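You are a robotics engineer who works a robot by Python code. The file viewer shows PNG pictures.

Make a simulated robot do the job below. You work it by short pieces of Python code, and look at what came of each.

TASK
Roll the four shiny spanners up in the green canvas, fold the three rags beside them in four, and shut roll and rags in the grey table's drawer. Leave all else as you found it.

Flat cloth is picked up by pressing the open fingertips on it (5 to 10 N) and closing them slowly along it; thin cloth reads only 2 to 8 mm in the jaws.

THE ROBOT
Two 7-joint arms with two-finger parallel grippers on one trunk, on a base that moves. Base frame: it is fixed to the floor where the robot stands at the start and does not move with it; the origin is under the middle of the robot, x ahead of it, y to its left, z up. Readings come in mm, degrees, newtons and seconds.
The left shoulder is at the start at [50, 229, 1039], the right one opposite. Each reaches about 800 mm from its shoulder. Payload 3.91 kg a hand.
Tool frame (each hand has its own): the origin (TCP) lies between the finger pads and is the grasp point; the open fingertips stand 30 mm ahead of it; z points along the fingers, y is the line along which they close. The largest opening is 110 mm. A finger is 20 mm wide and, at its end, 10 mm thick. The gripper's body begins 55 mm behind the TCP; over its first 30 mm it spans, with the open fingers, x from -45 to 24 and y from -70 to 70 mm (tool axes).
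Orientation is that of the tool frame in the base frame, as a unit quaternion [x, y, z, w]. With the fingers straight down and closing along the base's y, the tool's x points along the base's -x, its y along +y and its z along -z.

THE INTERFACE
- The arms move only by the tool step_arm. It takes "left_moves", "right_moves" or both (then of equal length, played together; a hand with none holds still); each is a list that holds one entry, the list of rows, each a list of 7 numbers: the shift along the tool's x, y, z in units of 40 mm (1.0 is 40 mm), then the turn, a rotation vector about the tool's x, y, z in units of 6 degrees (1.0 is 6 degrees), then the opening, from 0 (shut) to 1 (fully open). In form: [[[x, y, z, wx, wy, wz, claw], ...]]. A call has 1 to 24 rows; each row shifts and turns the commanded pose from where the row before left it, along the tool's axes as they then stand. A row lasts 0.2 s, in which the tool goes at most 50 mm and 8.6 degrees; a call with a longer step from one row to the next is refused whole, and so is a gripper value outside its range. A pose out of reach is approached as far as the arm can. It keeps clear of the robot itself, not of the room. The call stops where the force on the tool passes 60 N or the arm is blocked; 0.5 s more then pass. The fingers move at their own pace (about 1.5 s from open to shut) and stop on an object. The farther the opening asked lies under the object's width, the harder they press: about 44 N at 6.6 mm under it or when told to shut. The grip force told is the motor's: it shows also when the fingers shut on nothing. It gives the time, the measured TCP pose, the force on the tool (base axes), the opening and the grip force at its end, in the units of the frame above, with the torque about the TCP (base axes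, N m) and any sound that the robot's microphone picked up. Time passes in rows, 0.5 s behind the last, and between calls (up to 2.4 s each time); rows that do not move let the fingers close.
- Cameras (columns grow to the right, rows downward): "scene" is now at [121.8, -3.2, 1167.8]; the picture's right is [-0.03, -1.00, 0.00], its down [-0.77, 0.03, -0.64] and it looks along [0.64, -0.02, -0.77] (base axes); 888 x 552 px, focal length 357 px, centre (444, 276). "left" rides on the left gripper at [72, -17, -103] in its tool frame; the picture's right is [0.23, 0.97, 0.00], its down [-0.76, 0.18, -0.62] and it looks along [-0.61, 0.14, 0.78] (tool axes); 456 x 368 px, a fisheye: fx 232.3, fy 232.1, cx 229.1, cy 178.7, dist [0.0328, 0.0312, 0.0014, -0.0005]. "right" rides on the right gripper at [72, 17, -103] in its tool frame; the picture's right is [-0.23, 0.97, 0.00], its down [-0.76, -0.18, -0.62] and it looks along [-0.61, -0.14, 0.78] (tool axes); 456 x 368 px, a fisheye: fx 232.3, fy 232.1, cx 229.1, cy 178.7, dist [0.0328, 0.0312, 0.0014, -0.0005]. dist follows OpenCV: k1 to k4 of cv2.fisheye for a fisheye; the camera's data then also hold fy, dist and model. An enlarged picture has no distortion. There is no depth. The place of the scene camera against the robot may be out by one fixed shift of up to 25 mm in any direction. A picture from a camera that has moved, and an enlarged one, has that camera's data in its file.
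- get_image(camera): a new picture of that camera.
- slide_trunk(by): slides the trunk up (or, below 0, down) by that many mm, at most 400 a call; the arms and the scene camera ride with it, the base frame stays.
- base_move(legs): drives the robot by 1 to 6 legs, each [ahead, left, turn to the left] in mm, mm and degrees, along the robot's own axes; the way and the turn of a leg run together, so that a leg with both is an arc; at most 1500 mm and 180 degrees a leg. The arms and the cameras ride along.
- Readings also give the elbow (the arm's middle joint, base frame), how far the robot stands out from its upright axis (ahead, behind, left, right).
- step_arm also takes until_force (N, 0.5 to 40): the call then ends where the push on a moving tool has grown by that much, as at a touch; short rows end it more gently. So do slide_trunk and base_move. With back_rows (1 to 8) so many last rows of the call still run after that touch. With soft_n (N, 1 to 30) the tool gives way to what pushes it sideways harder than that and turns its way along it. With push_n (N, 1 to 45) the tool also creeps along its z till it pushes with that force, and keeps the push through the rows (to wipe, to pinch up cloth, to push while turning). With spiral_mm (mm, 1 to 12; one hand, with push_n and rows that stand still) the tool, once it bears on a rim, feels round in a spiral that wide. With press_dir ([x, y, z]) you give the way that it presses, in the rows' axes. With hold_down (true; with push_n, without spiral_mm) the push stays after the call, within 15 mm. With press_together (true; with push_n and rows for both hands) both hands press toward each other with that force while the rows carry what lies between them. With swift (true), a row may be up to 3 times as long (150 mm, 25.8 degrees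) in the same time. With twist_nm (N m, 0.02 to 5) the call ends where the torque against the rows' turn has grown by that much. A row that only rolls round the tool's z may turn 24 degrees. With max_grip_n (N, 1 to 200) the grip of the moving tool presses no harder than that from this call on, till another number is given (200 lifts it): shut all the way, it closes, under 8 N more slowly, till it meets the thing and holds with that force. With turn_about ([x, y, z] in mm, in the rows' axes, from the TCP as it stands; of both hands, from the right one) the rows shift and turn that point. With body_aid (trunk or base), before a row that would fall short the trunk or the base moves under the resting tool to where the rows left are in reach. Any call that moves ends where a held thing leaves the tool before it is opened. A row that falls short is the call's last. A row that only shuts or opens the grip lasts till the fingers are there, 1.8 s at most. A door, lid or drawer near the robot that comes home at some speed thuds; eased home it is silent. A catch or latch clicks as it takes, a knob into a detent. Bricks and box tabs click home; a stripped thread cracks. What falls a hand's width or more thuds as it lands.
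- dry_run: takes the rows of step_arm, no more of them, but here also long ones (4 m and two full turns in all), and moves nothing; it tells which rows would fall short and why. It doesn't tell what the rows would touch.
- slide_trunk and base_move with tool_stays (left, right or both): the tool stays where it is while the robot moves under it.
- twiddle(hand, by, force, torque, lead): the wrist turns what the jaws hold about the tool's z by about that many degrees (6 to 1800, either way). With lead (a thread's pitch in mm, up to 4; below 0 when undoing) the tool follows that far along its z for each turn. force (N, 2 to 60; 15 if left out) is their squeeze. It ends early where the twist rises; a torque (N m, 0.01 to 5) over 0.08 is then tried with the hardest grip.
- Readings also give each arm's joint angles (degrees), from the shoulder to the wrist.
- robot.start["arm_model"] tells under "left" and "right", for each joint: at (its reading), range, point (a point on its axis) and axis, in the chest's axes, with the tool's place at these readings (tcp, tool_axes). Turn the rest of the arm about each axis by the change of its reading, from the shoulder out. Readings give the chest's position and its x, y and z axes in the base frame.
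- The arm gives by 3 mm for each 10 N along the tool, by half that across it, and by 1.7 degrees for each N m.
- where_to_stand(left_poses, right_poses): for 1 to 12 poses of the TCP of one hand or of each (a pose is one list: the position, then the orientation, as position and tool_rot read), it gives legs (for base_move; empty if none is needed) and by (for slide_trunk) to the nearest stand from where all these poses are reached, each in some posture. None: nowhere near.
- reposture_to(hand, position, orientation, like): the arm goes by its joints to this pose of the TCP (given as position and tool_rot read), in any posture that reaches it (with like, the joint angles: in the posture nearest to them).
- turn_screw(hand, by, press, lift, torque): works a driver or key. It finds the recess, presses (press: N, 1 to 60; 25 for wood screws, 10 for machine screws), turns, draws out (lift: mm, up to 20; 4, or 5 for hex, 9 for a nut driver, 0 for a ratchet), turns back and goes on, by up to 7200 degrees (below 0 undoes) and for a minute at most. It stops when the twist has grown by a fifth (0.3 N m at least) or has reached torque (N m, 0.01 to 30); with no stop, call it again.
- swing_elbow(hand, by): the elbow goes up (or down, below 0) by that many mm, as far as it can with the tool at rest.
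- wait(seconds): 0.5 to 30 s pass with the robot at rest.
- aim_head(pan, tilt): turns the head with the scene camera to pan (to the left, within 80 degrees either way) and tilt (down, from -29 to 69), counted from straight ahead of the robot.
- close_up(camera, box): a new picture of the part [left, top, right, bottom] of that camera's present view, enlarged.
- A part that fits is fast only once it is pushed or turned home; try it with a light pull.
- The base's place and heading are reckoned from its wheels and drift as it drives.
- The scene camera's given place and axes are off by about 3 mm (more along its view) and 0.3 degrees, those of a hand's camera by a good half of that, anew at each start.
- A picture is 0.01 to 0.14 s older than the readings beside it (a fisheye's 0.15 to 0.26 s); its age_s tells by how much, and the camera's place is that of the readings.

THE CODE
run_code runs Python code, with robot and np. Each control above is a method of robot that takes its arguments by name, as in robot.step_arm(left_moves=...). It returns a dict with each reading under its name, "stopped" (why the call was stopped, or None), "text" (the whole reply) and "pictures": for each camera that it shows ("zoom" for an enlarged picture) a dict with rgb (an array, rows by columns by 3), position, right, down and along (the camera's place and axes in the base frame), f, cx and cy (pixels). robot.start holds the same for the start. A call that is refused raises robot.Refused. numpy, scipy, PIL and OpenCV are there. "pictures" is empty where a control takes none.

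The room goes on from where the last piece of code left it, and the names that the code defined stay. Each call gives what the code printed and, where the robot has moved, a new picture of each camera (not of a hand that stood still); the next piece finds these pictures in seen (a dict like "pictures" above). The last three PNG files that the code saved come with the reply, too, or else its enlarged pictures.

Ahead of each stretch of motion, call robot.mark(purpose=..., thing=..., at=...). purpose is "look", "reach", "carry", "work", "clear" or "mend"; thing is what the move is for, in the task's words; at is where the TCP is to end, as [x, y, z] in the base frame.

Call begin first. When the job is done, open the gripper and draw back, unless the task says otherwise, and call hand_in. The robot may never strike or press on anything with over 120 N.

Request:
begin()

```text
The code runs in /workdir/runs/start0.
time_s: 0.0
left_position: [456.0, 140.9, 914.7]
left_tool_rot: [-0.004, 1.0, -0.001, 0.003]
left_force: [0.0, 0.0, 0.0]
left_torque: [0.0, 0.0, 0.0]
left_width: 110.0
left_finger_force: 0.0
left_joint angles: [93.3, 37.0, -82.5, 100.8, -85.7, 98.6, -115.1]
left_elbow: [309.0, 400.0, 1057.0]
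right_position: [508.2, -275.3, 890.5]
right_tool_rot: [-0.001, 1.0, -0.004, -0.001]
right_force: [0.0, 0.0, 0.0]
right_torque: [0.0, 0.0, 0.0]
right_width: 110.0
right_finger_force: 0.0
right_joint angles: [89.1, 49.0, -81.2, 89.2, -91.0, 98.4, -140.0]
right_elbow: [268.0, -450.0, 1038.8]
trunk travel left (down, up): [-259.0, 244.0]
robot x, y, heading: [4.9, -1.7, 0.1]
stands out: [560.0, 300.0, 460.0, 520.0]
chest position: [0.0, -0.2, 1039.3]
chest axes: [[1.0, 0.0, 0.0], [0.0, 1.0, 0.0], [0.0, 0.0, 1.0]]
head pan, tilt: [-2.0, 50.4]
at 0 s; pictures: scene, right, left
```

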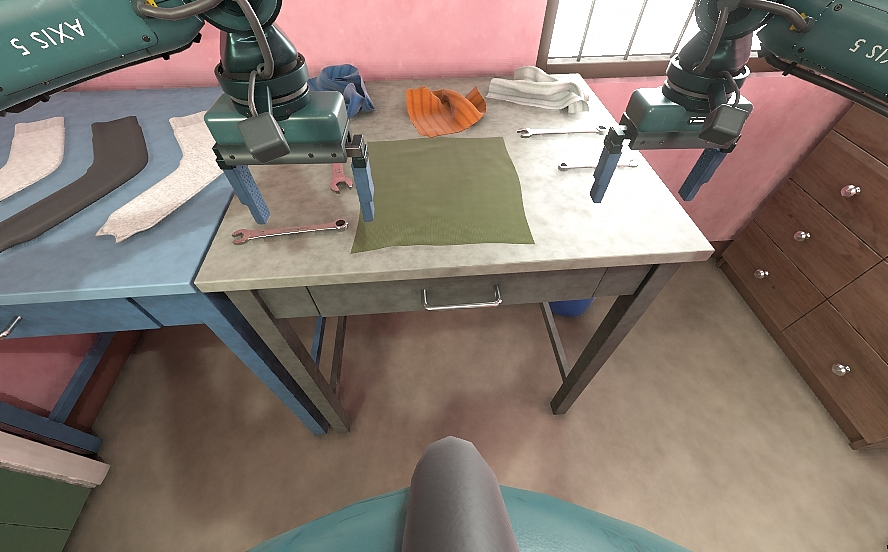

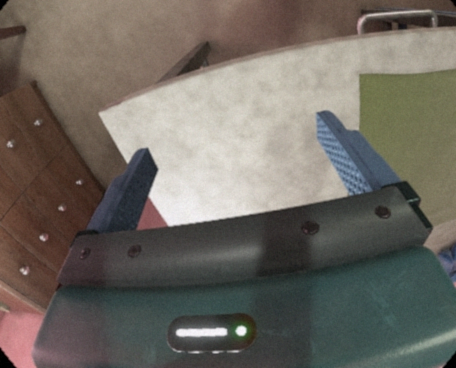

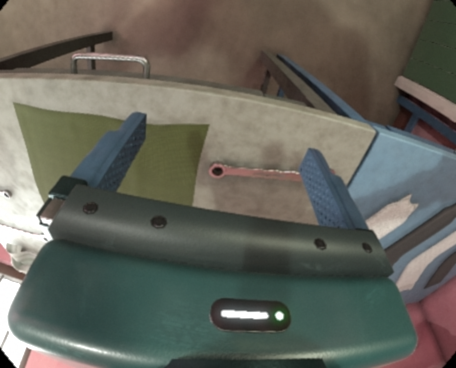

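```python
print(robot.start.keys())
for k,v in robot.start['pictures'].items():
    print(k,{a:b for a,b in v.items() if a!='rgb'})
print(robot.start['arm_model'])
r=robot.close_up(camera='scene',box=[300,40,650,260])
print(r['text'])
print({a:b for a,b in r['pictures']['zoom'].items() if a!='rgb'}, r['pictures']['zoom']['rgb'].shape)
r=robot.close_up(camera='scene',box=[190,120,440,290])
r=robot.close_up(camera='scene',box=[280,220,680,380])
```

```text
dict_keys(['stopped', 'text', 'time_s', 'left_position', 'left_tool_rot', 'left_force', 'left_torque', 'left_width', 'left_finger_force', 'left_joint angles', 'left_elbow', 'right_position', 'right_tool_rot', 'right_force', 'right_torque', 'right_width', 'right_finger_force', 'right_joint angles', 'right_elbow', 'trunk travel left (down, up)', 'robot x, y, heading', 'stands out', 'chest position', 'chest axes', 'head pan, tilt', 'pictures', 'arm_model'])
scene {'position': array([ 121.8,   -3.2, 1167.8]), 'right': array([-0.0344, -0.9994,  0.    ]), 'down': array([-0.7705,  0.0265, -0.6368]), 'along': array([ 0.6365, -0.0219, -0.771 ]), 'f': 356.6, 'cx': 444.0, 'cy': 276.0, 'age_s': 0.017}
right {'position': array([ 436.1, -257.8,  994.1]), 'right': array([ 0.2257,  0.9742, -0.0066]), 'down': array([ 0.763 , -0.1726,  0.623 ]), 'along': array([ 0.6057, -0.1457, -0.7822]), 'f': 232.3, 'cx': 229.1, 'cy': 178.7, 'fy': 232.1, 'dist': array([ 0.0328,  0.0312,  0.0014, -0.0005]), 'model': 'fisheye', 'age_s': 0.176}
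left {'position': array([ 382.5,  123.5, 1017.3]), 'right': array([-0.2359,  0.9718, -0.002 ]), 'down': array([0.7569, 0.185 , 0.6269]), 'along': array([ 0.6096,  0.1464, -0.7791]), 'f': 232.3, 'cx': 229.1, 'cy': 178.7, 'fy': 232.1, 'dist': array([ 0.0328,  0.0312,  0.0014, -0.0005]), 'model': 'fisheye', 'age_s': 0.177}
{'left': {'at': [93.33, 36.97, -82.46, 100.84, -85.75, 98.65, -115.15], 'range': [[-66.0, 170.0], [-23.0, 147.0], [-147.0, 147.0], [2.0, 144.0], [-164.0, 164.0], [-115.0, 115.0], [-172.0, 172.0]], 'point': [[50.0, 164.6, 0.0], [50.0, 229.0, 0.0], [124.2, 284.9, 4.3], [309.0, 399.6, 17.7], [367.9, 322.9, 34.0], [455.0, 141.1, 65.4], [455.3, 141.0, 10.4]], 'axis': [[0.0, -1.0, 0.0], [-0.0581, 0.0, 0.9983], [-0.7976, -0.6013, -0.0464], [0.1364, -0.1049, -0.9851], [-0.4271, 0.891, -0.154], [0.9015, 0.4327, 0.0035], [-0.0048, 0.0018, 1.0]], 'slides': [False, False, False, False, False, False, False], 'tcp': [455.9, 140.8, -124.6], 'tool_axes': [[-1.0, -0.0086, -0.0047], [-0.0086, 1.0, -0.0019], [0.0048, -0.0018, -1.0]]}, 'right': {'at': [89.07, 48.96, -81.22, 89.19, -90.97, 98.44, -139.97], 'range': [[-66.0, 170.0], [-23.0, 147.0], [-147.0, 147.0], [2.0, 144.0], [-164.0, 164.0], [-115.0, 115.0], [-172.0, 172.0]], 'point': [[50.0, -164.6, 0.0], [50.0, -229.0, 0.0], [111.0, -299.1, -1.0], [268.5, -449.9, -0.5], [354.1, -403.9, 12.7], [508.5, -273.7, 41.3], [508.4, -274.1, -13.7]], 'axis': [[0.0, -1.0, 0.0], [-0.0163, 0.0, -0.9999], [0.6565, -0.7543, -0.0107], [-0.099, -0.1002, 0.99], [0.7571, 0.6381, 0.1403], [-0.644, 0.765, -0.0042], [-0.0024, -0.0075, -1.0]], 'slides': [False, False, False, False, False, False, False], 'tcp': [508.0, -275.1, -148.7], 'tool_axes': [[-1.0, -0.0011, 0.0024], [-0.0011, 1.0, -0.0075], [-0.0024, -0.0075, -1.0]]}}
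2.51 times; it has an f, cx and cy of its own
{'position': array([ 121.8,   -3.2, 1167.8]), 'right': array([-0.0344, -0.9994,  0.    ]), 'down': array([-0.7705,  0.0265, -0.6368]), 'along': array([ 0.6365, -0.0219, -0.771 ]), 'f': 894.7, 'cx': 366.2, 'cy': 592.1, 'age_s': 0.017} (552, 888, 3)
at 0 s; pictures: 002_zoom.png, 003_zoom.png, 004_zoom.png
```

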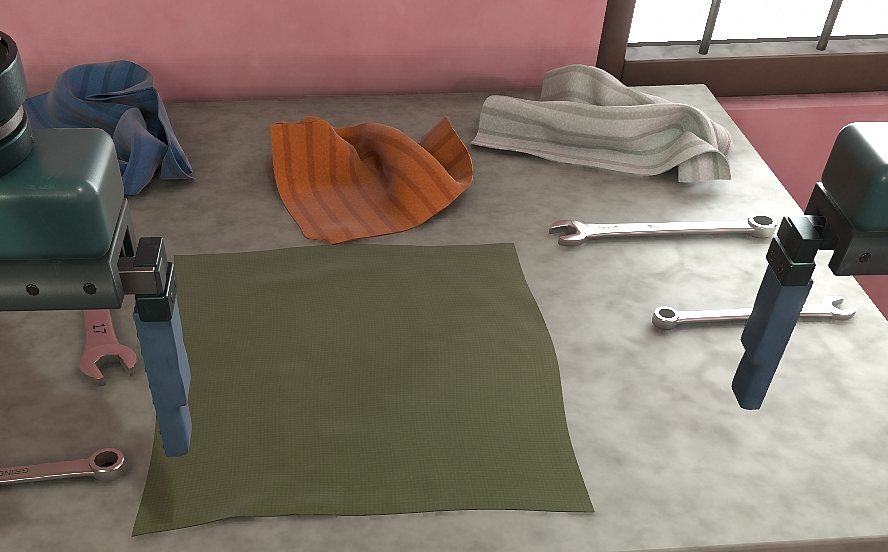

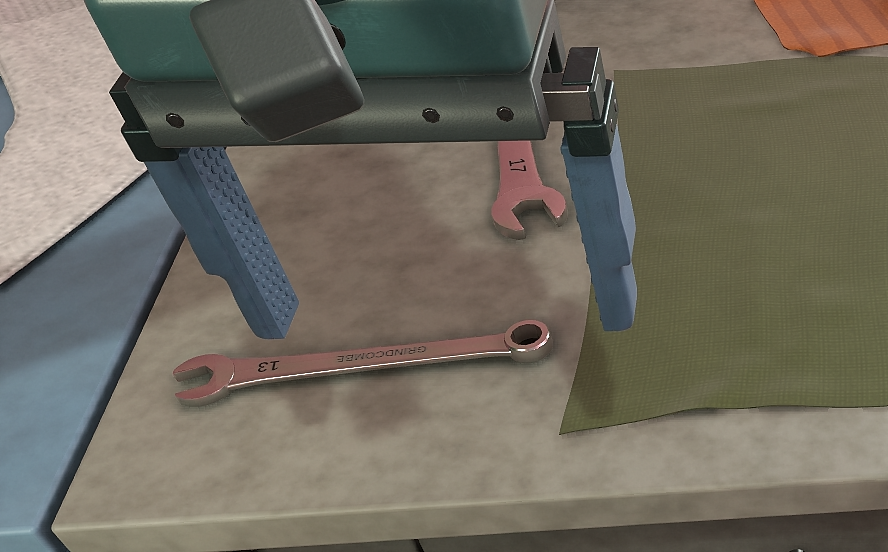

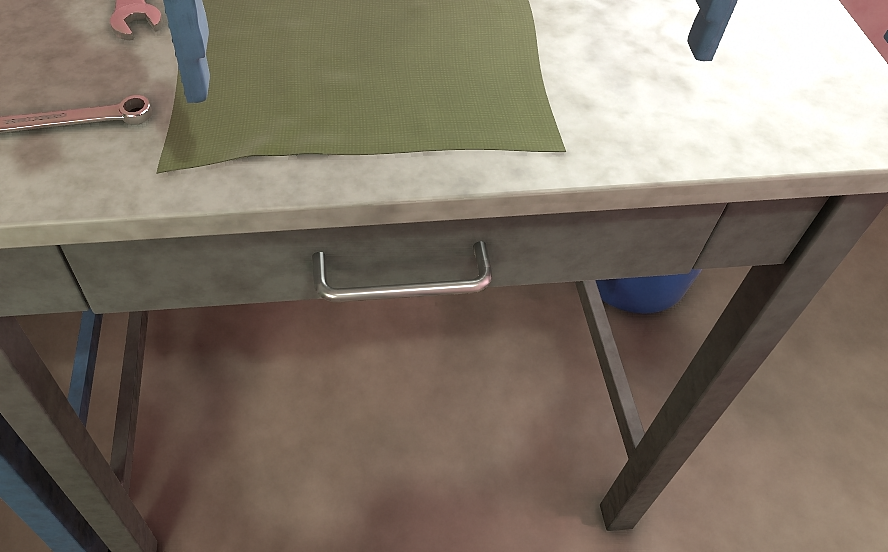

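```python
import cv2, numpy as np
from scipy.spatial.transform import Rotation as R
from PIL import Image
np.set_printoptions(precision=1,suppress=True)
def ray(p,u,v):
    if p.get('model')=='fisheye':
        K=np.array([[p['f'],0,p['cx']],[0,p['fy'],p['cy']],[0,0,1.]])
        x,y=cv2.fisheye.undistortPoints(np.array([[[u,v]]],float),K,np.array(p['dist'],float))[0,0]
    else:
        x,y=(u-p['cx'])/p['f'],(v-p['cy'])/p['f']
    d=np.array(p['along'])+x*np.array(p['right'])+y*np.array(p['down'])
    return np.array(p['position'],float),d/np.linalg.norm(d)
def onz(p,u,v,z):
    o,d=ray(p,u,v); return o+d*(z-o[2])/d[2]
def tri(*obs):
    A=np.zeros((3,3));b=np.zeros(3);rs=[]
    for p,u,v in obs:
        o,d=ray(p,u,v);M=np.eye(3)-np.outer(d,d);A+=M;b+=M@o;rs.append((M,o))
    X=np.linalg.solve(A,b)
    return X,[round(float(np.linalg.norm(M@(X-o))),1) for M,o in rs]
def proj(p,X):
    X=np.atleast_2d(np.array(X,float))-np.array(p['position'])
    c=np.stack([X@np.array(p['right']),X@np.array(p['down']),X@np.array(p['along'])],1)
    if p.get('model')=='fisheye':
        r=np.hypot(c[:,0],c[:,1])+1e-9;th=np.arctan2(r,c[:,2]);k=p['dist']
        td=th*(1+k[0]*th**2+k[1]*th**4+k[2]*th**6+k[3]*th**8)
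        return np.stack([p['f']*td*c[:,0]/r+p['cx'],p['fy']*td*c[:,1]/r+p['cy']],1)
    return np.stack([p['f']*c[:,0]/c[:,2]+p['cx'],p['f']*c[:,1]/c[:,2]+p['cy']],1)
S=robot.start['pictures']
print(tri((S['scene'],351,253),(S['left'],208.5,125)))
print(tri((S['scene'],535,243),(S['left'],13,103),(S['right'],360,73)))
print(tri((S['left'],13,103),(S['right'],360,73)))
print(tri((S['scene'],341,224),(S['left'],217,171)))
print(tri((S['scene'],714,250),(S['right'],99,112)))
print(tri((S['scene'],194,283),(S['left'],377,130)))
r=robot.close_up(camera='scene',box=[395,55,505,145])
r=robot.close_up(camera='scene',box=[475,50,605,140])
r=robot.close_up(camera='scene',box=[285,50,395,140])
```

```text
(array([505.8, 127.7, 764.6]), [0.1, 0.1])
(array([ 505.6, -147.9,  779.2]), [8.2, 7.5, 5.1])
(array([ 506.9, -142.1,  778.5]), [4.2, 4.2])
(array([567.4, 151.2, 769.5]), [0.0, 0.0])
(array([ 482.7, -420.4,  775.3]), [4.3, 4.3])
(array([450.5, 342.1, 768.2]), [0.8, 0.8])
at 0 s; pictures: 005_zoom.png, 006_zoom.png, 007_zoom.png
```

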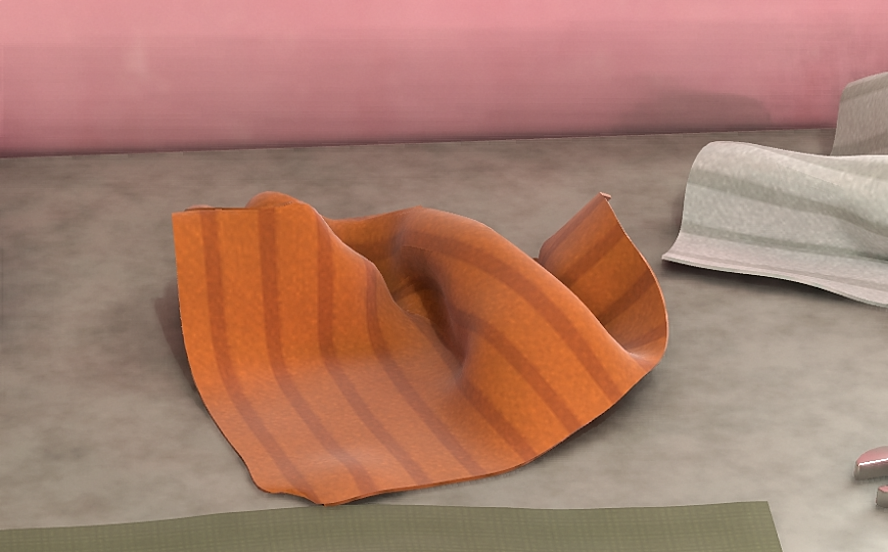

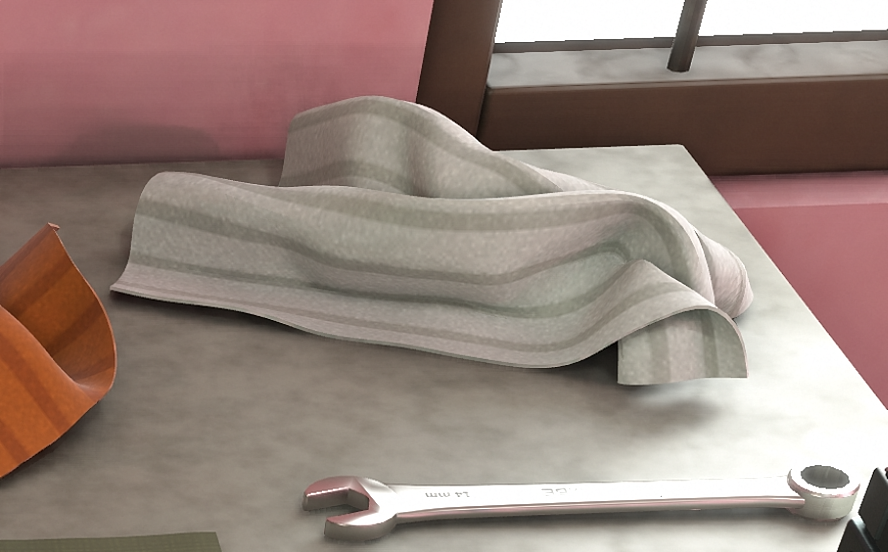

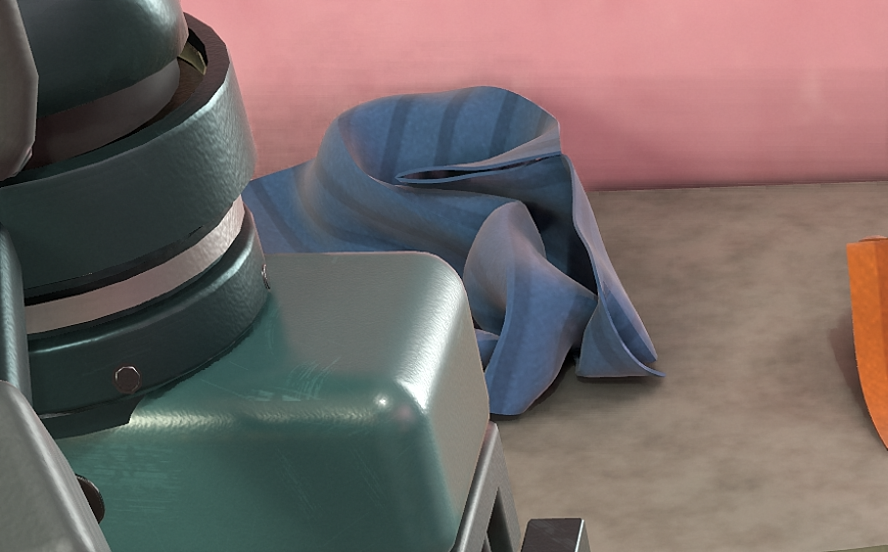

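```python
from PIL import ImageDraw
def pose(r,h): return np.array(r[h+'_position'],float),R.from_quat(r[h+'_tool_rot'])
def tips(r,h):
    P,Q=pose(r,h);w=r[h+'_width']/2
    return [P+Q.apply([x,s*y,30]) for s in(-1,1) for x,y in((-10,w),(10,w),(10,w+10),(-10,w+10))]
def draw(p,pts,name,col=(255,255,0)):
    im=Image.fromarray(p['rgb']).copy();d=ImageDraw.Draw(im)
    for i,(u,v) in enumerate(proj(p,pts)):
        d.ellipse([u-2,v-2,u+2,v+2],outline=col);d.text((u+4,v),str(i),fill=col)
    im.save(name)
z1=robot.close_up(camera='scene',box=[230,160,390,260])['pictures']['zoom']
draw(z1,tips(robot.start,'left'),'a.png')
z2=robot.close_up(camera='scene',box=[570,140,730,240])['pictures']['zoom']
draw(z2,tips(robot.start,'right'),'b.png')
print(proj(z1,tips(robot.start,'left')),proj(z2,tips(robot.start,'right')))
```

```text
[[727.7 264.6]
 [718.  325.4]
 [764.7 324. ]
 [773.1 263.3]
 [225.  279.2]
 [200.1 340.8]
 [152.7 342.2]
 [179.  280.5]] [[550.7 279.7]
 [586.5 329.9]
 [626.7 328.7]
 [589.9 278.5]
 [117.6 292.4]
 [142.1 343.1]
 [101.5 344.4]
 [ 78.1 293.6]]
at 0 s; pictures: a.png, b.png
```

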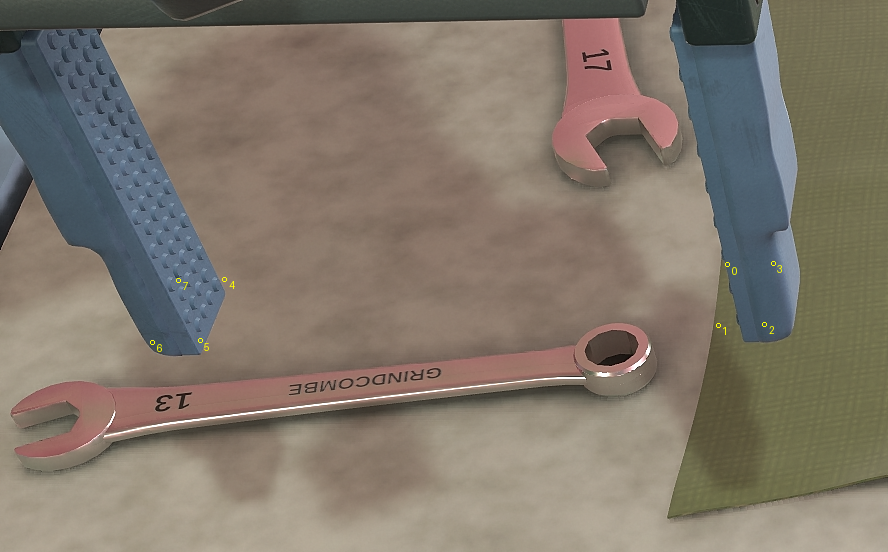

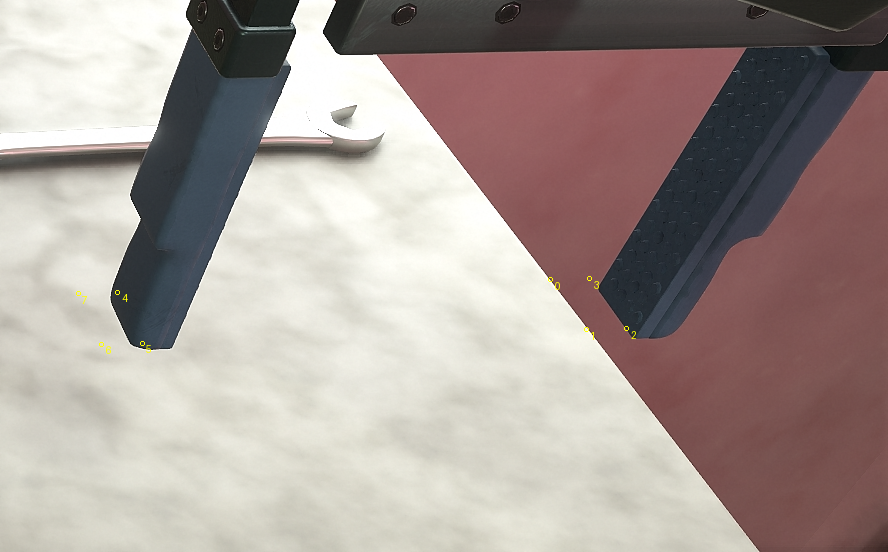

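```python
from scipy.optimize import least_squares
TL=tips(robot.start,'left');TR=tips(robot.start,'right')
obs=[(z1,TL[4],(226,292)),(z1,TL[5],(200,354)),(z1,TL[1],(743,341)),(z2,TR[0],(598,289)),(z2,TR[1],(636,338)),(z2,TR[5],(172,348))]
def sh(p,d):
    q=dict(p);q['position']=np.array(p['position'])+d;return q
f=lambda d:np.concatenate([proj(sh(p,d),X)[0]-uv for p,X,uv in obs])
s=least_squares(f,np.zeros(3));print(s.x,f(s.x))
OFF=s.x
sc=sh(S['scene'],OFF)
print(tri((sc,351,253),(S['left'],208.5,125)))
print(tri((sc,535,243),(S['left'],13,103),(S['right'],360,73)))
print(tri((sc,341,224),(S['left'],217,171)))
print(tri((sc,714,250),(S['right'],99,112)))
print(tri((sc,194,283),(S['left'],377,130)))
zl=robot.close_up(camera='left',box=[0,30,230,200])['pictures']['zoom']
zr=robot.close_up(camera='right',box=[270,0,456,150])['pictures']['zoom']
zl2=robot.close_up(camera='left',box=[170,80,400,250])['pictures']['zoom']
```

```text
[ 9.3  5.  -4.5] [  2.8  -1.3   3.5   0.1 -10.1  -2.7  -2.1  -1.4  -2.3   1.1   8.7   4.6]
(array([500.3, 127.5, 775.8]), [0.2, 0.2])
(array([ 506.7, -144.7,  779.8]), [3.7, 5.1, 4.4])
(array([558.6, 149.9, 781.3]), [0.0, 0.0])
(array([ 482.9, -410.8,  781. ]), [0.6, 0.6])
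(array([448. , 334.3, 777.8]), [1.3, 1.3])
at 0 s; pictures: 010_zoom.png, 011_zoom.png, 012_zoom.png
```

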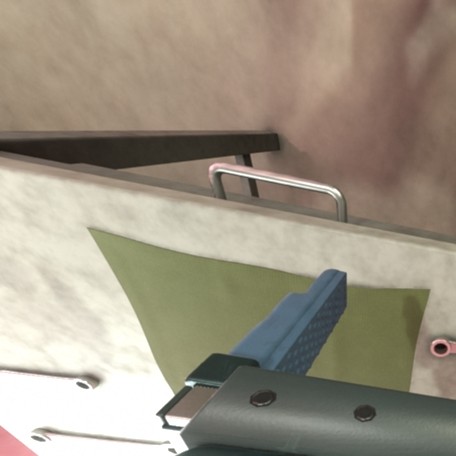

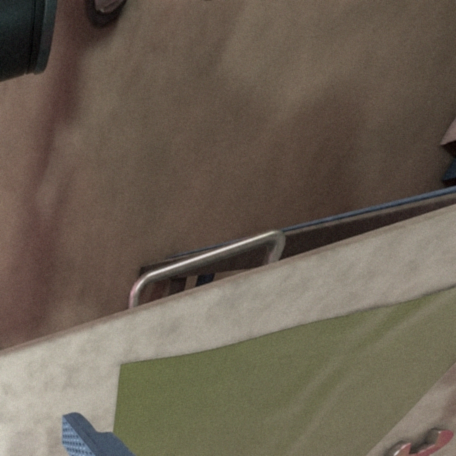

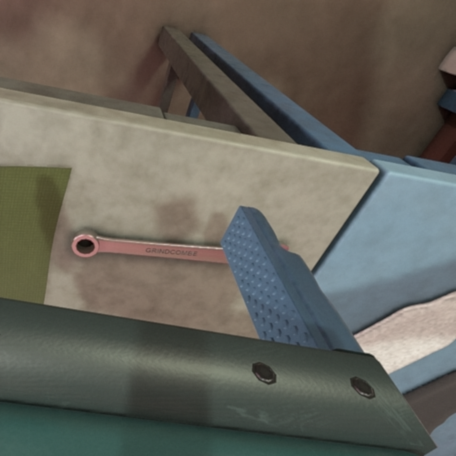

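```python
ZT=777.
def topview(p,name,z=None,xr=(400,1060),yr=(-460,400),s=1.2,grid=50):
    z=ZT if z is None else z
    H=int((xr[1]-xr[0])*s);W=int((yr[1]-yr[0])*s)
    xs=xr[1]-np.arange(H)/s;ys=yr[1]-np.arange(W)/s
    X,Y=np.meshgrid(xs,ys,indexing='ij')
    pts=np.stack([X.ravel(),Y.ravel(),np.full(X.size,z)],1)
    ps=p if isinstance(p,list) else [p]
    out=np.zeros((H,W,3),np.uint8)
    for q in ps:
        uv=proj(q,pts).astype(np.float32).reshape(H,W,2)
        im=cv2.remap(q['rgb'],uv[...,0],uv[...,1],cv2.INTER_CUBIC)
        h,w=q['rgb'].shape[:2]
        m=(uv[...,0]>1)&(uv[...,0]<w-2)&(uv[...,1]>1)&(uv[...,1]<h-2)
        out[m]=im[m]
    im=Image.fromarray(out);d=ImageDraw.Draw(im,'RGBA')
    for x in range(int(np.ceil(xr[0]/grid)*grid),int(xr[1]),grid):
        v=(xr[1]-x)*s;d.line([0,v,W,v],fill=(255,255,0,50));d.text((2,v-10),str(x),fill=(255,255,0))
    for y in range(int(np.ceil(yr[0]/grid)*grid),int(yr[1]),grid):
        u=(yr[1]-y)*s;d.line([u,0,u,H],fill=(255,255,0,50));d.text((u+2,2),str(y),fill=(255,255,0))
    im.save(name);return out
def cu(box,cam='scene'):
    p=robot.close_up(camera=cam,box=[int(b) for b in box])['pictures']['zoom']
    return sh(p,OFF) if cam=='scene' else p
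za=cu([180,50,480,300]);zb=cu([430,50,730,300])
topview([sc,za,zb],'top.png')
zh=cu([400,265,520,340])
Image.fromarray(zh['rgb']).save('h.png')
for uv in[(194,283),(714,250),(580,73),(351,253),(535,243),(504,137),(369,141)]:print(uv,onz(sc,*uv,ZT))
```

```text
(194, 283) [449.4 336.7 777. ]
(714, 250) [ 486.5 -414.3  777. ]
(580, 73) [1135.5 -393.6  777. ]
(351, 253) [499.  127.3 777. ]
(535, 243) [ 510.4 -149.8  777. ]
(504, 137) [ 819.1 -146.3  777. ]
(369, 141) [813.1 131.8 777. ]
at 0 s; pictures: top.png, h.png
```

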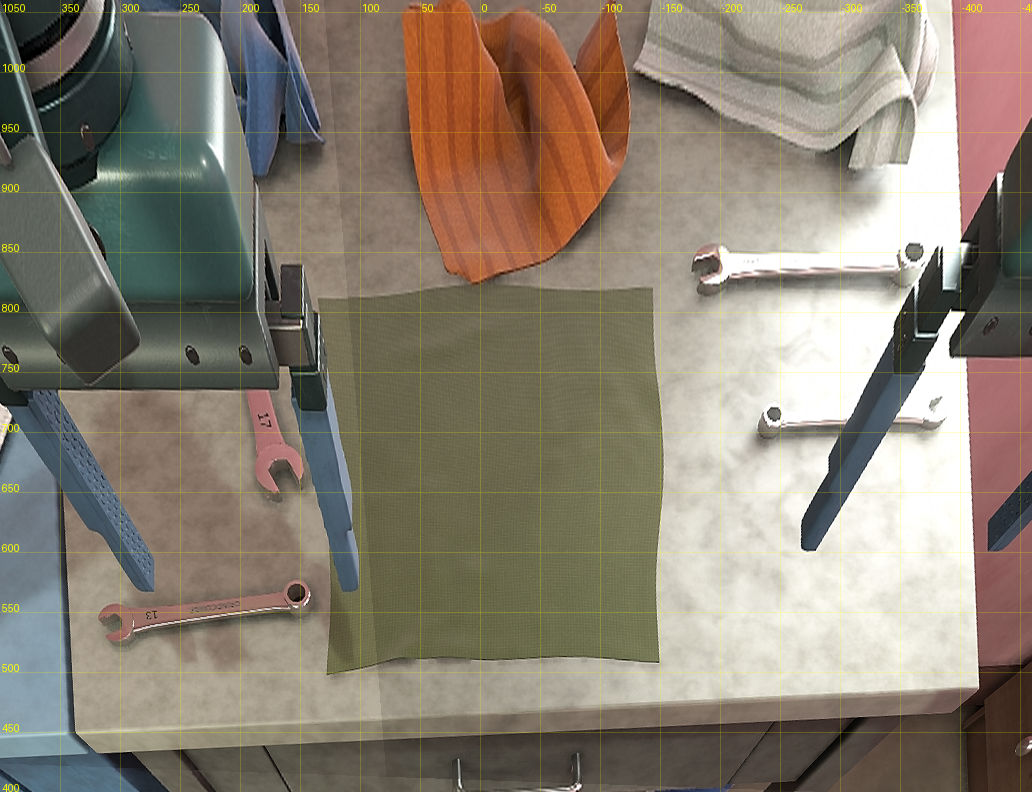

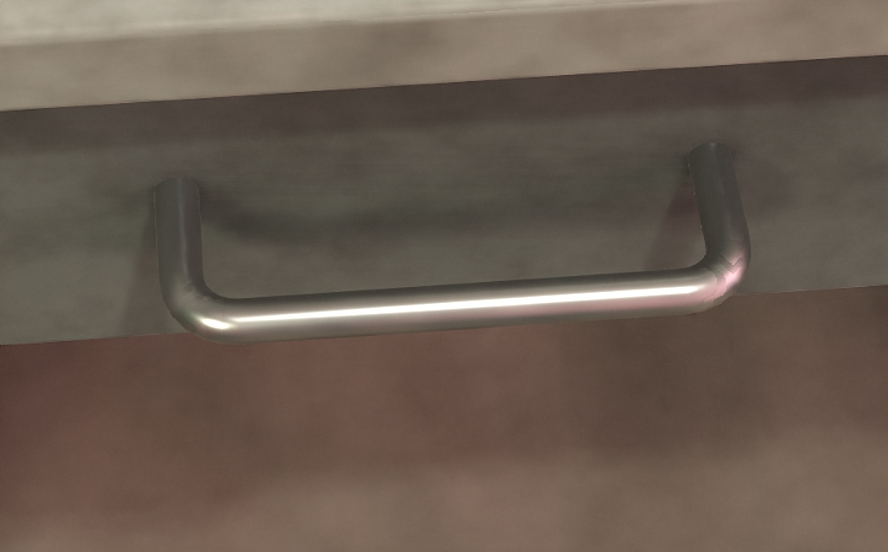

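```python
for uv in[(340,432),(560,413),(328,430),(552,412)]:print(uv,onz(sc,*uv,0))
b1=cu([180,0,456,120],'right');b2=cu([0,0,280,120],'left')
for b in (b1,b2):print({a:v for a,v in b.items() if a!='rgb'})
print(robot.where_to_stand(right_poses=[[950,-250,810,0,1,0,0]])['text'])
print(robot.where_to_stand(right_poses=[[838,-280,810,0.7071,0.7071,0,0]])['text'])
```

```text
(340, 432) [474.1 313.4   0. ]
(560, 413) [ 508.3 -384.     0. ]
(328, 430) [481.4 351.7   0. ]
(552, 412) [ 512.3 -359.     0. ]
{'position': array([ 436.1, -257.8,  994.1]), 'right': array([ 0.2,  1. , -0. ]), 'down': array([ 0.8, -0.2,  0.6]), 'along': array([ 0.6, -0.1, -0.8]), 'f': 189.7, 'cx': 48.9, 'cy': 406.6, 'age_s': 0.176}
{'position': array([ 382.5,  123.5, 1017.3]), 'right': array([-0.2,  1. , -0. ]), 'down': array([0.8, 0.2, 0.6]), 'along': array([ 0.6,  0.1, -0.8]), 'f': 188.9, 'cx': 405.0, 'cy': 405.0, 'age_s': 0.177}
legs: [[225.0, -150.0, 0.0], [0.0, 0.0, 60.0]]
by: 0.0
legs: [[300.0, -75.0, 0.0]]
by: -100.0
at 0 s; pictures: scene, 016_zoom.png, 017_zoom.png
```

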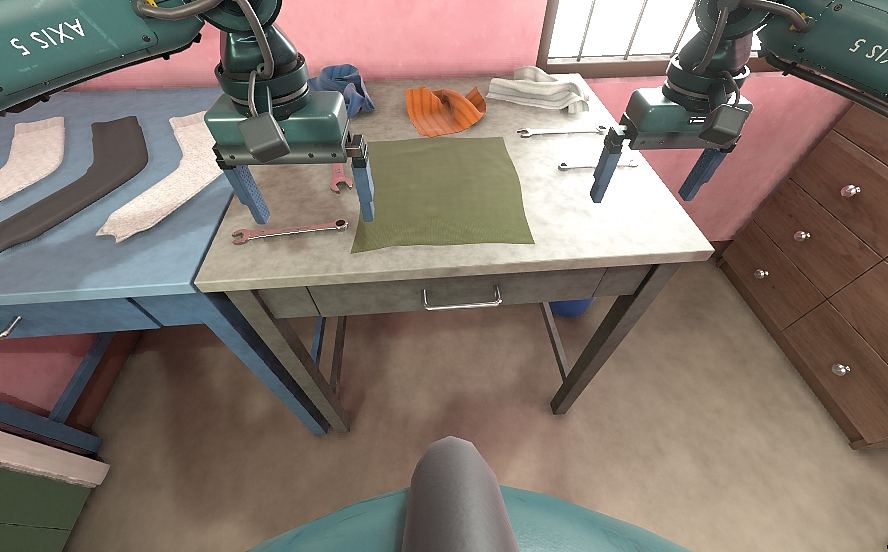

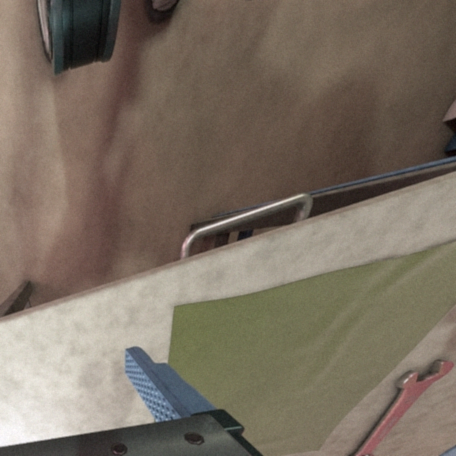

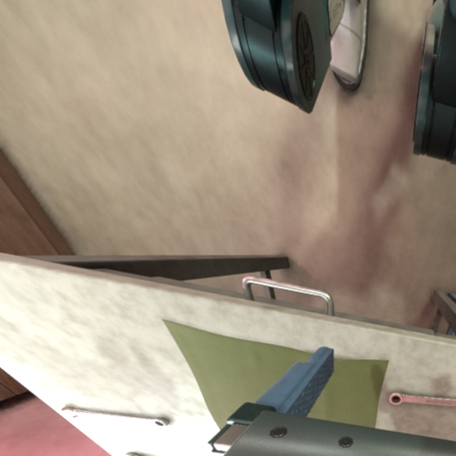

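```python
print('knee',tri((b1,110,60),(b2,312,112)),tri((b1,55,73),(b2,245,82)))
print('wheel',tri((b1,158,22),(b2,350,90)))
print('handle R',tri((zh,728,282),(zl,215,168),(zr,135,284)))
print('handle L',tri((zh,195,312),(zl,340,192),(zr,279,236)))
for z in (700,600,500,400):print(z,onz(b2,312,112,z),onz(b2,415,152,z),onz(b1,110,60,z))
c1=cu([200,0,330,30],'right');c2=cu([60,0,260,30],'left')
```

```text
knee (array([ 213.9, -103.1,  381.1]), [5.7, 5.7]) (array([ 219.9, -199.1,  420.6]), [6.1, 6.1])
wheel (array([186.8, -29.8, 383.3]), [7.0, 7.0])
handle R (array([461.8, -95.8, 689.5]), [2.2, 5.1, 4.5])
handle L (array([454.9,  21.6, 693.2]), [2.6, 4.0, 3.5])
700 [301.2  11.3 700. ] [300.8 113.7 700. ] [ 326.6 -183.8  700. ]
600 [275.6 -24.1 600. ] [275.1 110.6 600. ] [ 289.4 -158.7  600. ]
500 [250.  -59.4 500. ] [249.4 107.5 500. ] [ 252.2 -133.6  500. ]
400 [224.4 -94.8 400. ] [223.6 104.5 400. ] [ 214.9 -108.4  400. ]
at 0 s; pictures: 021_zoom.png, 022_zoom.png
```

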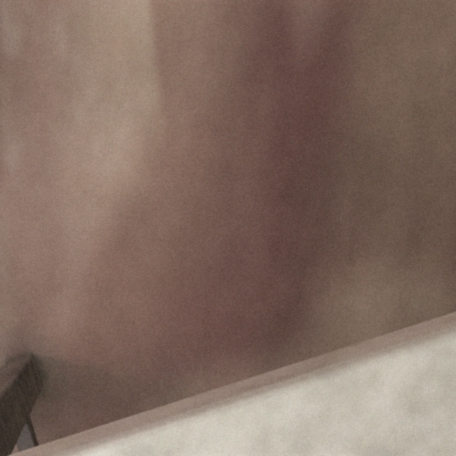

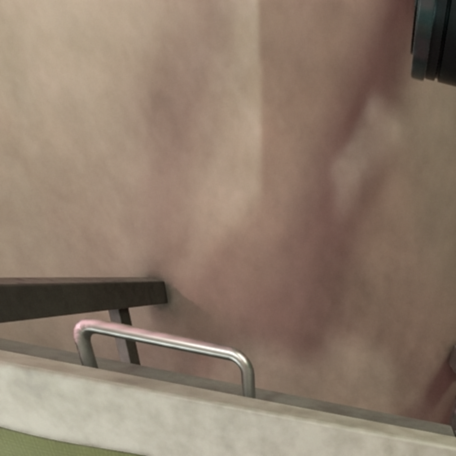

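```python
from scipy.interpolate import CubicHermiteSpline, PchipInterpolator
from scipy.spatial.transform import Slerp
ST=dict(robot.start)
def upd(r):
    for k,v in r.items():
        if k not in('pictures',):ST[k]=v
    return r
def show(r=None,hs=('left','right')):
    r=ST if r is None else r
    print('t',r.get('time_s'),'stopped',r.get('stopped'))
    for h in hs:
        if h+'_position' in r:
            Q=R.from_quat(r[h+'_tool_rot'])
            print(' ',h,np.array(r[h+'_position']),'z',np.round(Q.apply([0,0,1]),2).tolist(),'x',np.round(Q.apply([1,0,0]),2).tolist(),'F',np.array(r[h+'_force']),'w',r[h+'_width'],'g',r[h+'_finger_force'],'q',np.round(r[h+'_joint angles']).astype(int).tolist())
    for l in r['text'].split('\n'):
        if not l.startswith(('left_','right_','time_s','trunk travel','chest','head','stands','robot x')):print('  >',l)
def ori(az,tilt=0,taz=0):
    "az: azimuth of tool x (camera side); tilt: fingers lean from straight down toward azimuth taz"
    Q=R.from_euler('z',az,degrees=True)*R.from_euler('x',180,degrees=True)
    a=np.radians(taz)
    return R.from_rotvec(np.radians(tilt)*np.array([np.sin(a),-np.cos(a),0]))*Q
def tipat(p,Q): return np.array(p,float)-Q.apply([0,0,30])
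def tip(h): P,Q=pose(ST,h);return P+Q.apply([0,0,30])
CL={'left':110.,'right':110.}
def sample(h,wps,ns,start=None):
    P,Q=pose(ST,h) if start is None else start
    Ps=[P]+[np.array(w[0],float) for w in wps];Qs=[Q]+[w[1] for w in wps]
    t=np.concatenate([[0],np.cumsum(ns)]).astype(float);Ps=np.array(Ps)
    d=PchipInterpolator(t,Ps).derivative()(t)
    d[0]=0.5*(Ps[1]-Ps[0])/ns[0];d[-1]=0.3*(Ps[-1]-Ps[-2])/ns[-1]
    tt=np.arange(int(t[-1])+1)
    pp=CubicHermiteSpline(t,Ps,d)(tt);qq=Slerp(t,R.concatenate(Qs))(tt)
    ws=[];w0=CL[h]
    for w,n in zip(wps,ns):
        w1=w0 if w[2] is None else w[2]
        ws+=list(np.linspace(w0,w1,n+1)[1:]) if (len(w)>3 and w[3]=='ramp') else [w1]*n
        w0=w1
    return pp,qq,ws
def torows(pp,qq,ws):
    rows=[]
    for i in range(len(ws)):
        s=qq[i].inv().apply(pp[i+1]-pp[i])/40
        w=np.degrees((qq[i].inv()*qq[i+1]).as_rotvec())/6
        rows.append([float(x) for x in(*s,*w,np.clip(ws[i]/110,0,1))])
    return rows
def plan(left=None,right=None,v=36,n=None):
    hs={h:w for h,w in(('left',left),('right',right)) if w}
    K=len(next(iter(hs.values())));vs=v if isinstance(v,(list,tuple)) else [v]*K
    ns=[1]*K
    for h,wps in hs.items():
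        P,Q=pose(ST,h)
        for k,w in enumerate(wps):
            ns[k]=max(ns[k],int(np.ceil(np.linalg.norm(np.array(w[0])-P)/vs[k])),int(np.ceil(np.degrees((Q.inv()*w[1]).magnitude())/8.4)))
            P,Q=np.array(w[0],float),w[1]
    if n: ns=[max(a,b or 0) for a,b in zip(ns,n)]
    for it in range(30):
        out={h:torows(*sample(h,w,ns)) for h,w in hs.items()};bad=None
        for h,rows in out.items():
            for i,r_ in enumerate(rows):
                if np.linalg.norm(r_[:3])*40>49.5:bad=int(np.searchsorted(np.cumsum(ns),i+1))
        if bad is None:break
        ns[bad]+=1
    return out
def run(out,**kw):
    N=len(next(iter(out.values())));k=int(np.ceil(N/24));e=np.linspace(0,N,k+1).round().astype(int)
    for a,b in zip(e[:-1],e[1:]):
        r=upd(robot.step_arm(**{h+'_moves':[rows[a:b]] for h,rows in out.items()},**kw))
        for h,rows in out.items():CL[h]=rows[b-1][6]*110
        if r['stopped']:break
    return r
def go(left=None,right=None,v=36,n=None,**kw):
    r=run(plan(left,right,v,n),**kw);show(r,[h for h,w in(('left',left),('right',right)) if w]);return r
def dry(left=None,right=None,v=36,n=None):
    out=plan(left,right,v,n);N=len(next(iter(out.values())))
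    if N>24: out=plan2(left,right)
    print(N,'rows:',robot.dry_run(**{h+'_moves':[rows] for h,rows in out.items()})['text'])
def plan2(left,right):
    hs={h:w for h,w in(('left',left),('right',right)) if w};K=len(next(iter(hs.values())))
    return {h:torows(*sample(h,w,[max(1,24//K)]*K)) for h,w in hs.items()}
def grip(w,hs,n=1,**kw):
    r=run({h:[[0,0,0,0,0,0,w/110]]*n for h in hs},**kw);show(r,hs);return r
def mark(p,t,at): robot.mark(purpose=p,thing=t,at=[float(round(a,1)) for a in at])
def scene(): return sh(robot.get_image(camera='scene')['pictures']['scene'],OFF)
mark('reach','spanners',[686,115,915])
r=upd(robot.base_move(legs=[[230,-25,0]]));print(r['text'])
```

```text
time_s: 2.0
left_position: [680.9, 116.9, 914.5]
left_tool_rot: [-0.004, 1.0, -0.001, 0.003]
left_force: [-0.2, -0.2, -0.1]
left_torque: [0.03, -0.02, -0.01]
left_width: 110.0
left_finger_force: 0.1
left_joint angles: [93.3, 37.0, -82.5, 100.8, -85.7, 98.6, -115.1]
left_elbow: [533.9, 375.9, 1057.1]
right_position: [733.7, -298.7, 890.6]
right_tool_rot: [-0.001, 1.0, -0.004, -0.001]
right_force: [0.1, -0.1, -0.1]
right_torque: [0.01, 0.01, 0.0]
right_width: 110.0
right_finger_force: 0.0
right_joint angles: [89.1, 49.0, -81.2, 89.2, -91.0, 98.4, -140.0]
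right_elbow: [493.8, -473.9, 1039.1]
trunk travel left (down, up): [-259.0, 244.0]
robot x, y, heading: [226.8, -24.8, 0.2]
stands out: [560.0, 300.0, 460.0, 520.0]
chest position: [225.6, -24.3, 1039.1]
chest axes: [[1.0, 0.001, -0.0002], [-0.001, 1.0, 0.0001], [0.0002, -0.0001, 1.0]]
head pan, tilt: [-2.0, 50.4]
at 2 s; pictures: scene, right, left
```

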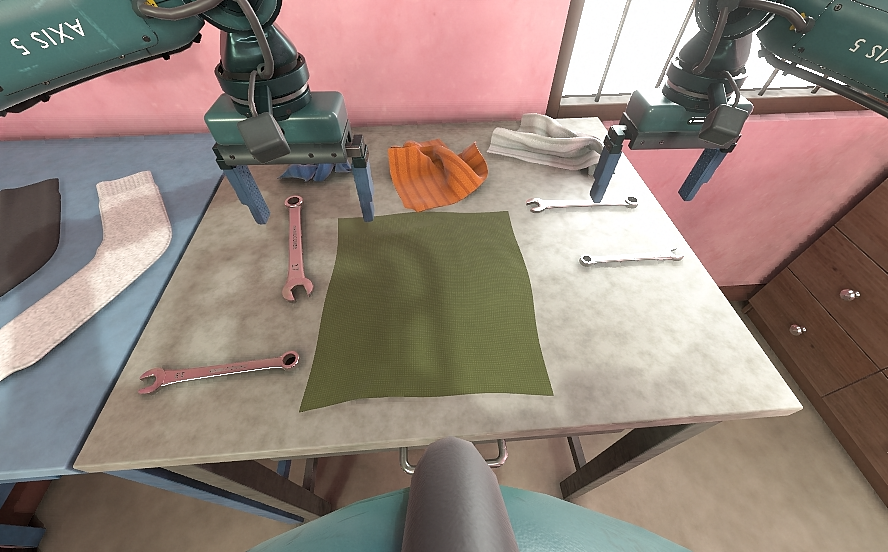

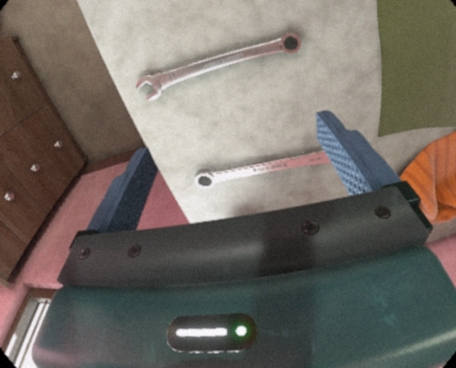

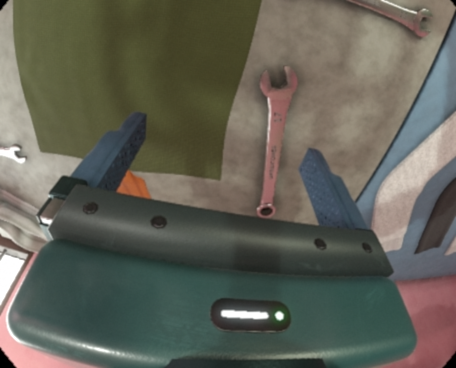

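```python
sc1=sh(seen['scene'],OFF);L1=seen['left'];R1=seen['right']
print('17 ring',tri((sc1,293.5,202),(L1,266,211)))
print('10 ring',tri((sc1,586,259),(R1,291,43)))
print('14 ring',tri((sc1,632,200),(R1,205,180)))
print('cv FL',tri((sc1,338.5,218),(L1,220,179)),tri((sc,369,141),(sc1,338.5,218)))
print('cv FR',tri((sc1,508.5,211),(R1,379,136),(L1,39,152)),tri((sc,504,137),(sc1,508.5,211)))
print('cv NR',tri((sc,535,243),(sc1,553,395.5)),'NL',tri((sc,351,253),(sc1,299,411.5)))
print('tbl',tri((sc,714,250),(sc1,802,408)),tri((sc,194,283),(sc1,74,467)))
za=cu([120,170,420,430]);zb=cu([470,170,720,330])
topview([sc1,za,zb],'top.png',z=781,xr=(430,1080))
topview([L1],'l.png',z=781,xr=(450,950),yr=(-50,400),s=1.6)
topview([R1],'r.png',z=781,xr=(600,950),yr=(-450,-50),s=1.8)
```

```text
17 ring (array([831.9, 209.1, 788.4]), [0.4, 0.4])
10 ring (array([ 690.6, -235.6,  787.6]), [0.4, 0.4])
14 ring (array([ 814. , -345.8,  791.9]), [0.0, 0.0])
cv FL (array([794.1, 131.8, 783.9]), [0.8, 0.8]) (array([781.6, 126.2, 795.1]), [0.5, 0.5])
cv FR (array([ 806.7, -139.3,  780.5]), [3.6, 3.0, 3.9]) (array([ 795.2, -140.5,  790.3]), [0.6, 0.6])
cv NR (array([ 495. , -142.8,  792.5]), [0.8, 0.8]) NL (array([488.7, 123.9, 787.9]), [0.2, 0.2])
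tbl (array([ 474.3, -399.5,  789.9]), [0.6, 0.6]) (array([445.2, 332. , 781.5]), [0.7, 0.7])
at 2 s; pictures: top.png, l.png, r.png
```

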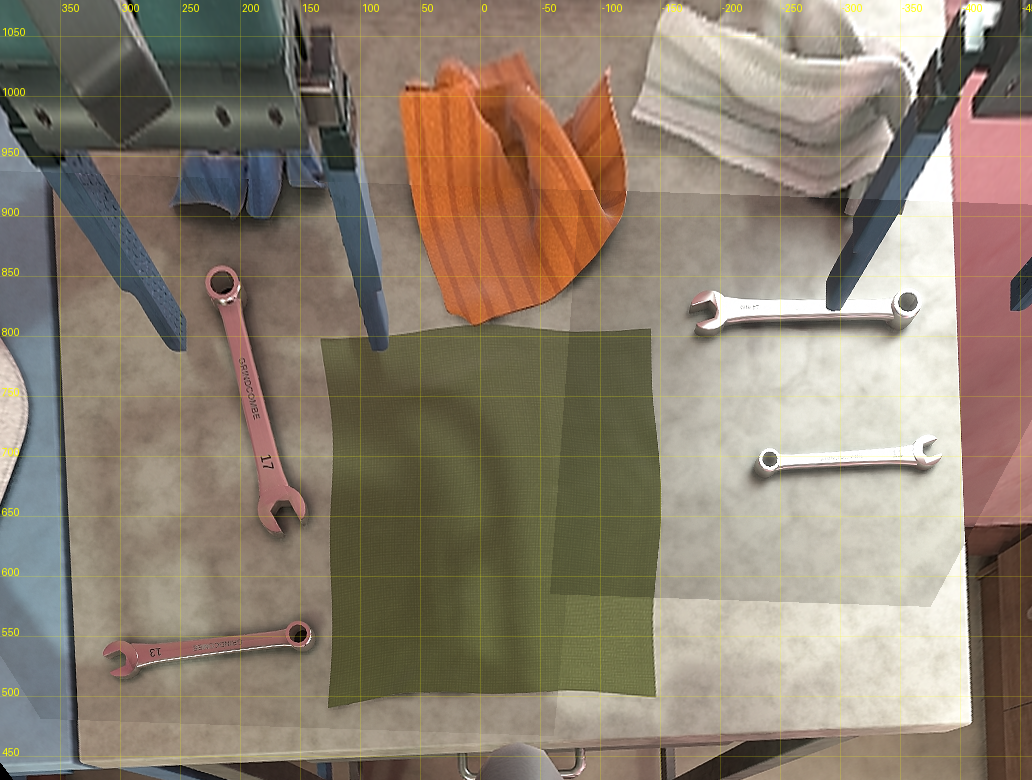

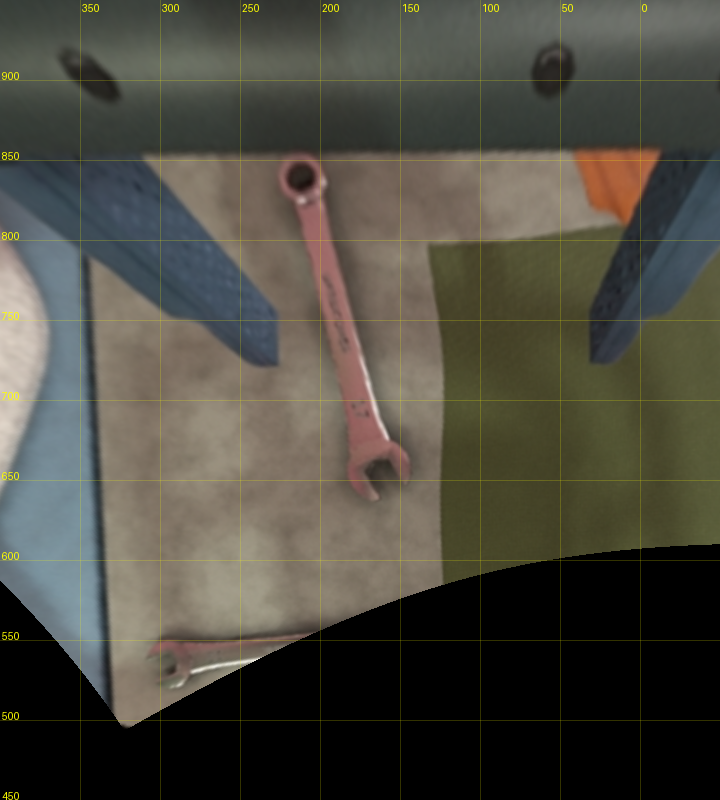

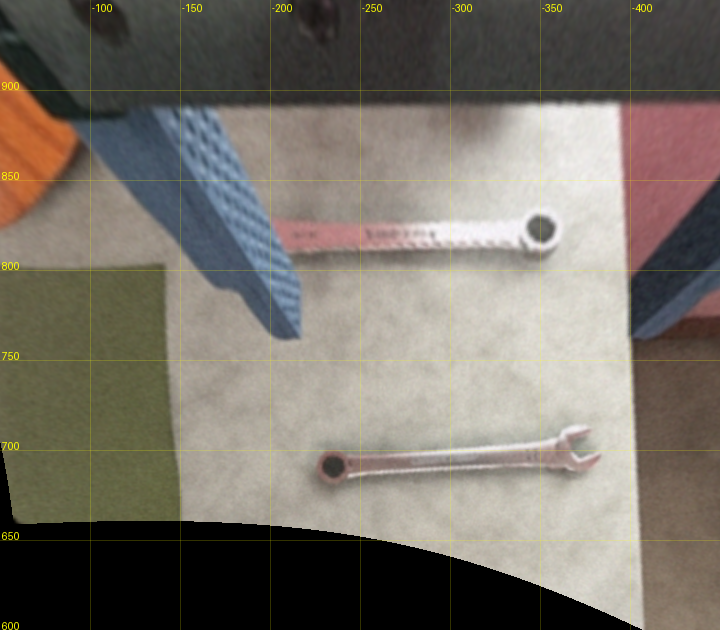

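```python
ZT=781.
wl=[([735,184,840],ori(195),42,'ramp')];wr=[([815,-266,840],ori(90.5),42,'ramp')]
dry(wl,wr)
mark('reach','spanners (17 left, 14 right)',[735,184,840])
go(wl,wr)
```

```text
11 rows: every row is in reach
t 4.7 stopped None
  left [735.1 184.  839.6] z [-0.0, -0.0, -1.0] x [-0.97, -0.26, 0.0] F [-0.4 -0.4 -0.5] w 42.5 g 0.1 q [86, 41, -86, 90, -93, 91, -117]
  right [ 815.9 -266.2  840.1] z [-0.0, 0.0, -1.0] x [-0.01, 1.0, 0.0] F [ 0.  -0.1  0.1] w 42.2 g 0.0 q [85, 32, -82, 63, -96, 93, -60]
  > left joints allow a turn about the tool's z of: [50.0, -290.0]
  > right joints allow a turn about the tool's z of: [230.0, -110.0]
at 5 s; pictures: scene, right, left
```

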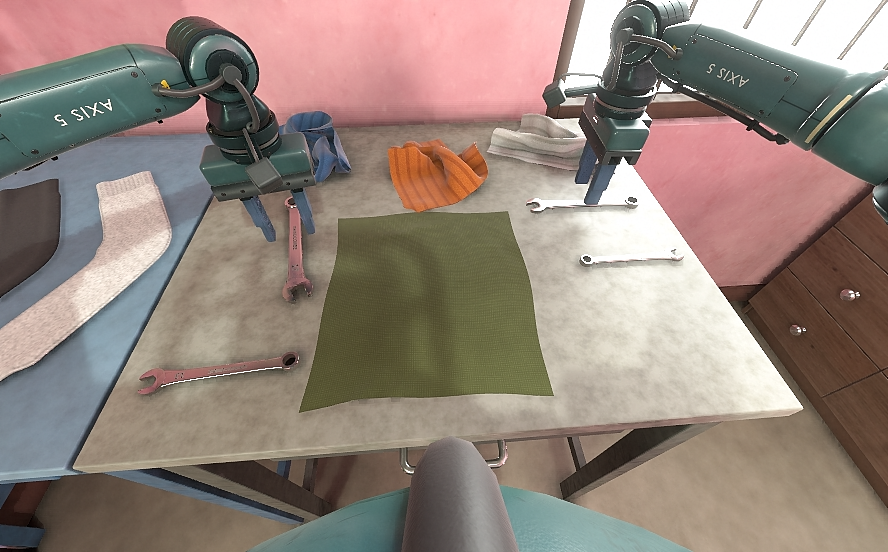

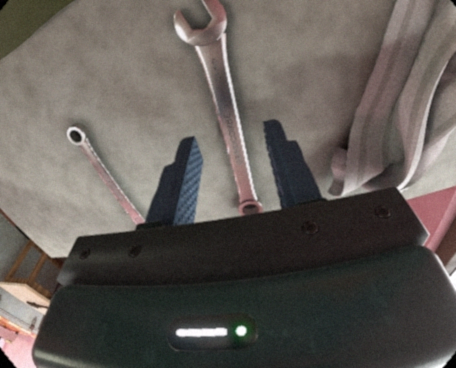

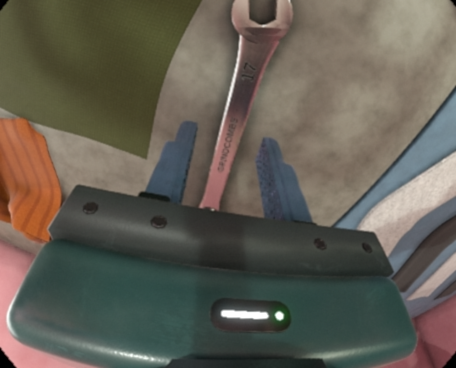

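```python
L2=seen['left'];R2=seen['right']
print([onz(L2,*uv,787) for uv in[(250,70),(235,125),(213,195),(262,22)]])
print([onz(R2,*uv,787) for uv in[(211,55),(228,115),(246,190),(203,30)]])
mark('reach','spanners',[735,184,811])
def touch(h,dz,f=3,back=0.0,step=4):
    P,Q=pose(ST,h);n=int(np.ceil(dz/step));d=Q.inv().apply([0,0,-1.])
    rows=[[*(d*step/40),0,0,0,CL[h]/110]]*n
    kw={}
    if back: rows=rows+[[*(-d*back/40),0,0,0,CL[h]/110]];kw['back_rows']=1
    r=upd(robot.step_arm(**{h+'_moves':[[[float(a) for a in x] for x in rows]]},until_force=f,**kw));show(r,[h]);return r
```

```text
[array([691.3, 176.8, 787. ]), array([731.7, 187.9, 787. ]), array([801.7, 203.9, 787. ]), array([660.5, 167.6, 787. ])]
[array([ 816.1, -213.4,  787. ]), array([ 817.2, -257.8,  787. ]), array([ 816.9, -331.1,  787. ]), array([ 815.3, -196.4,  787. ])]
at 5 s; pictures: none, as the robot has not moved
```

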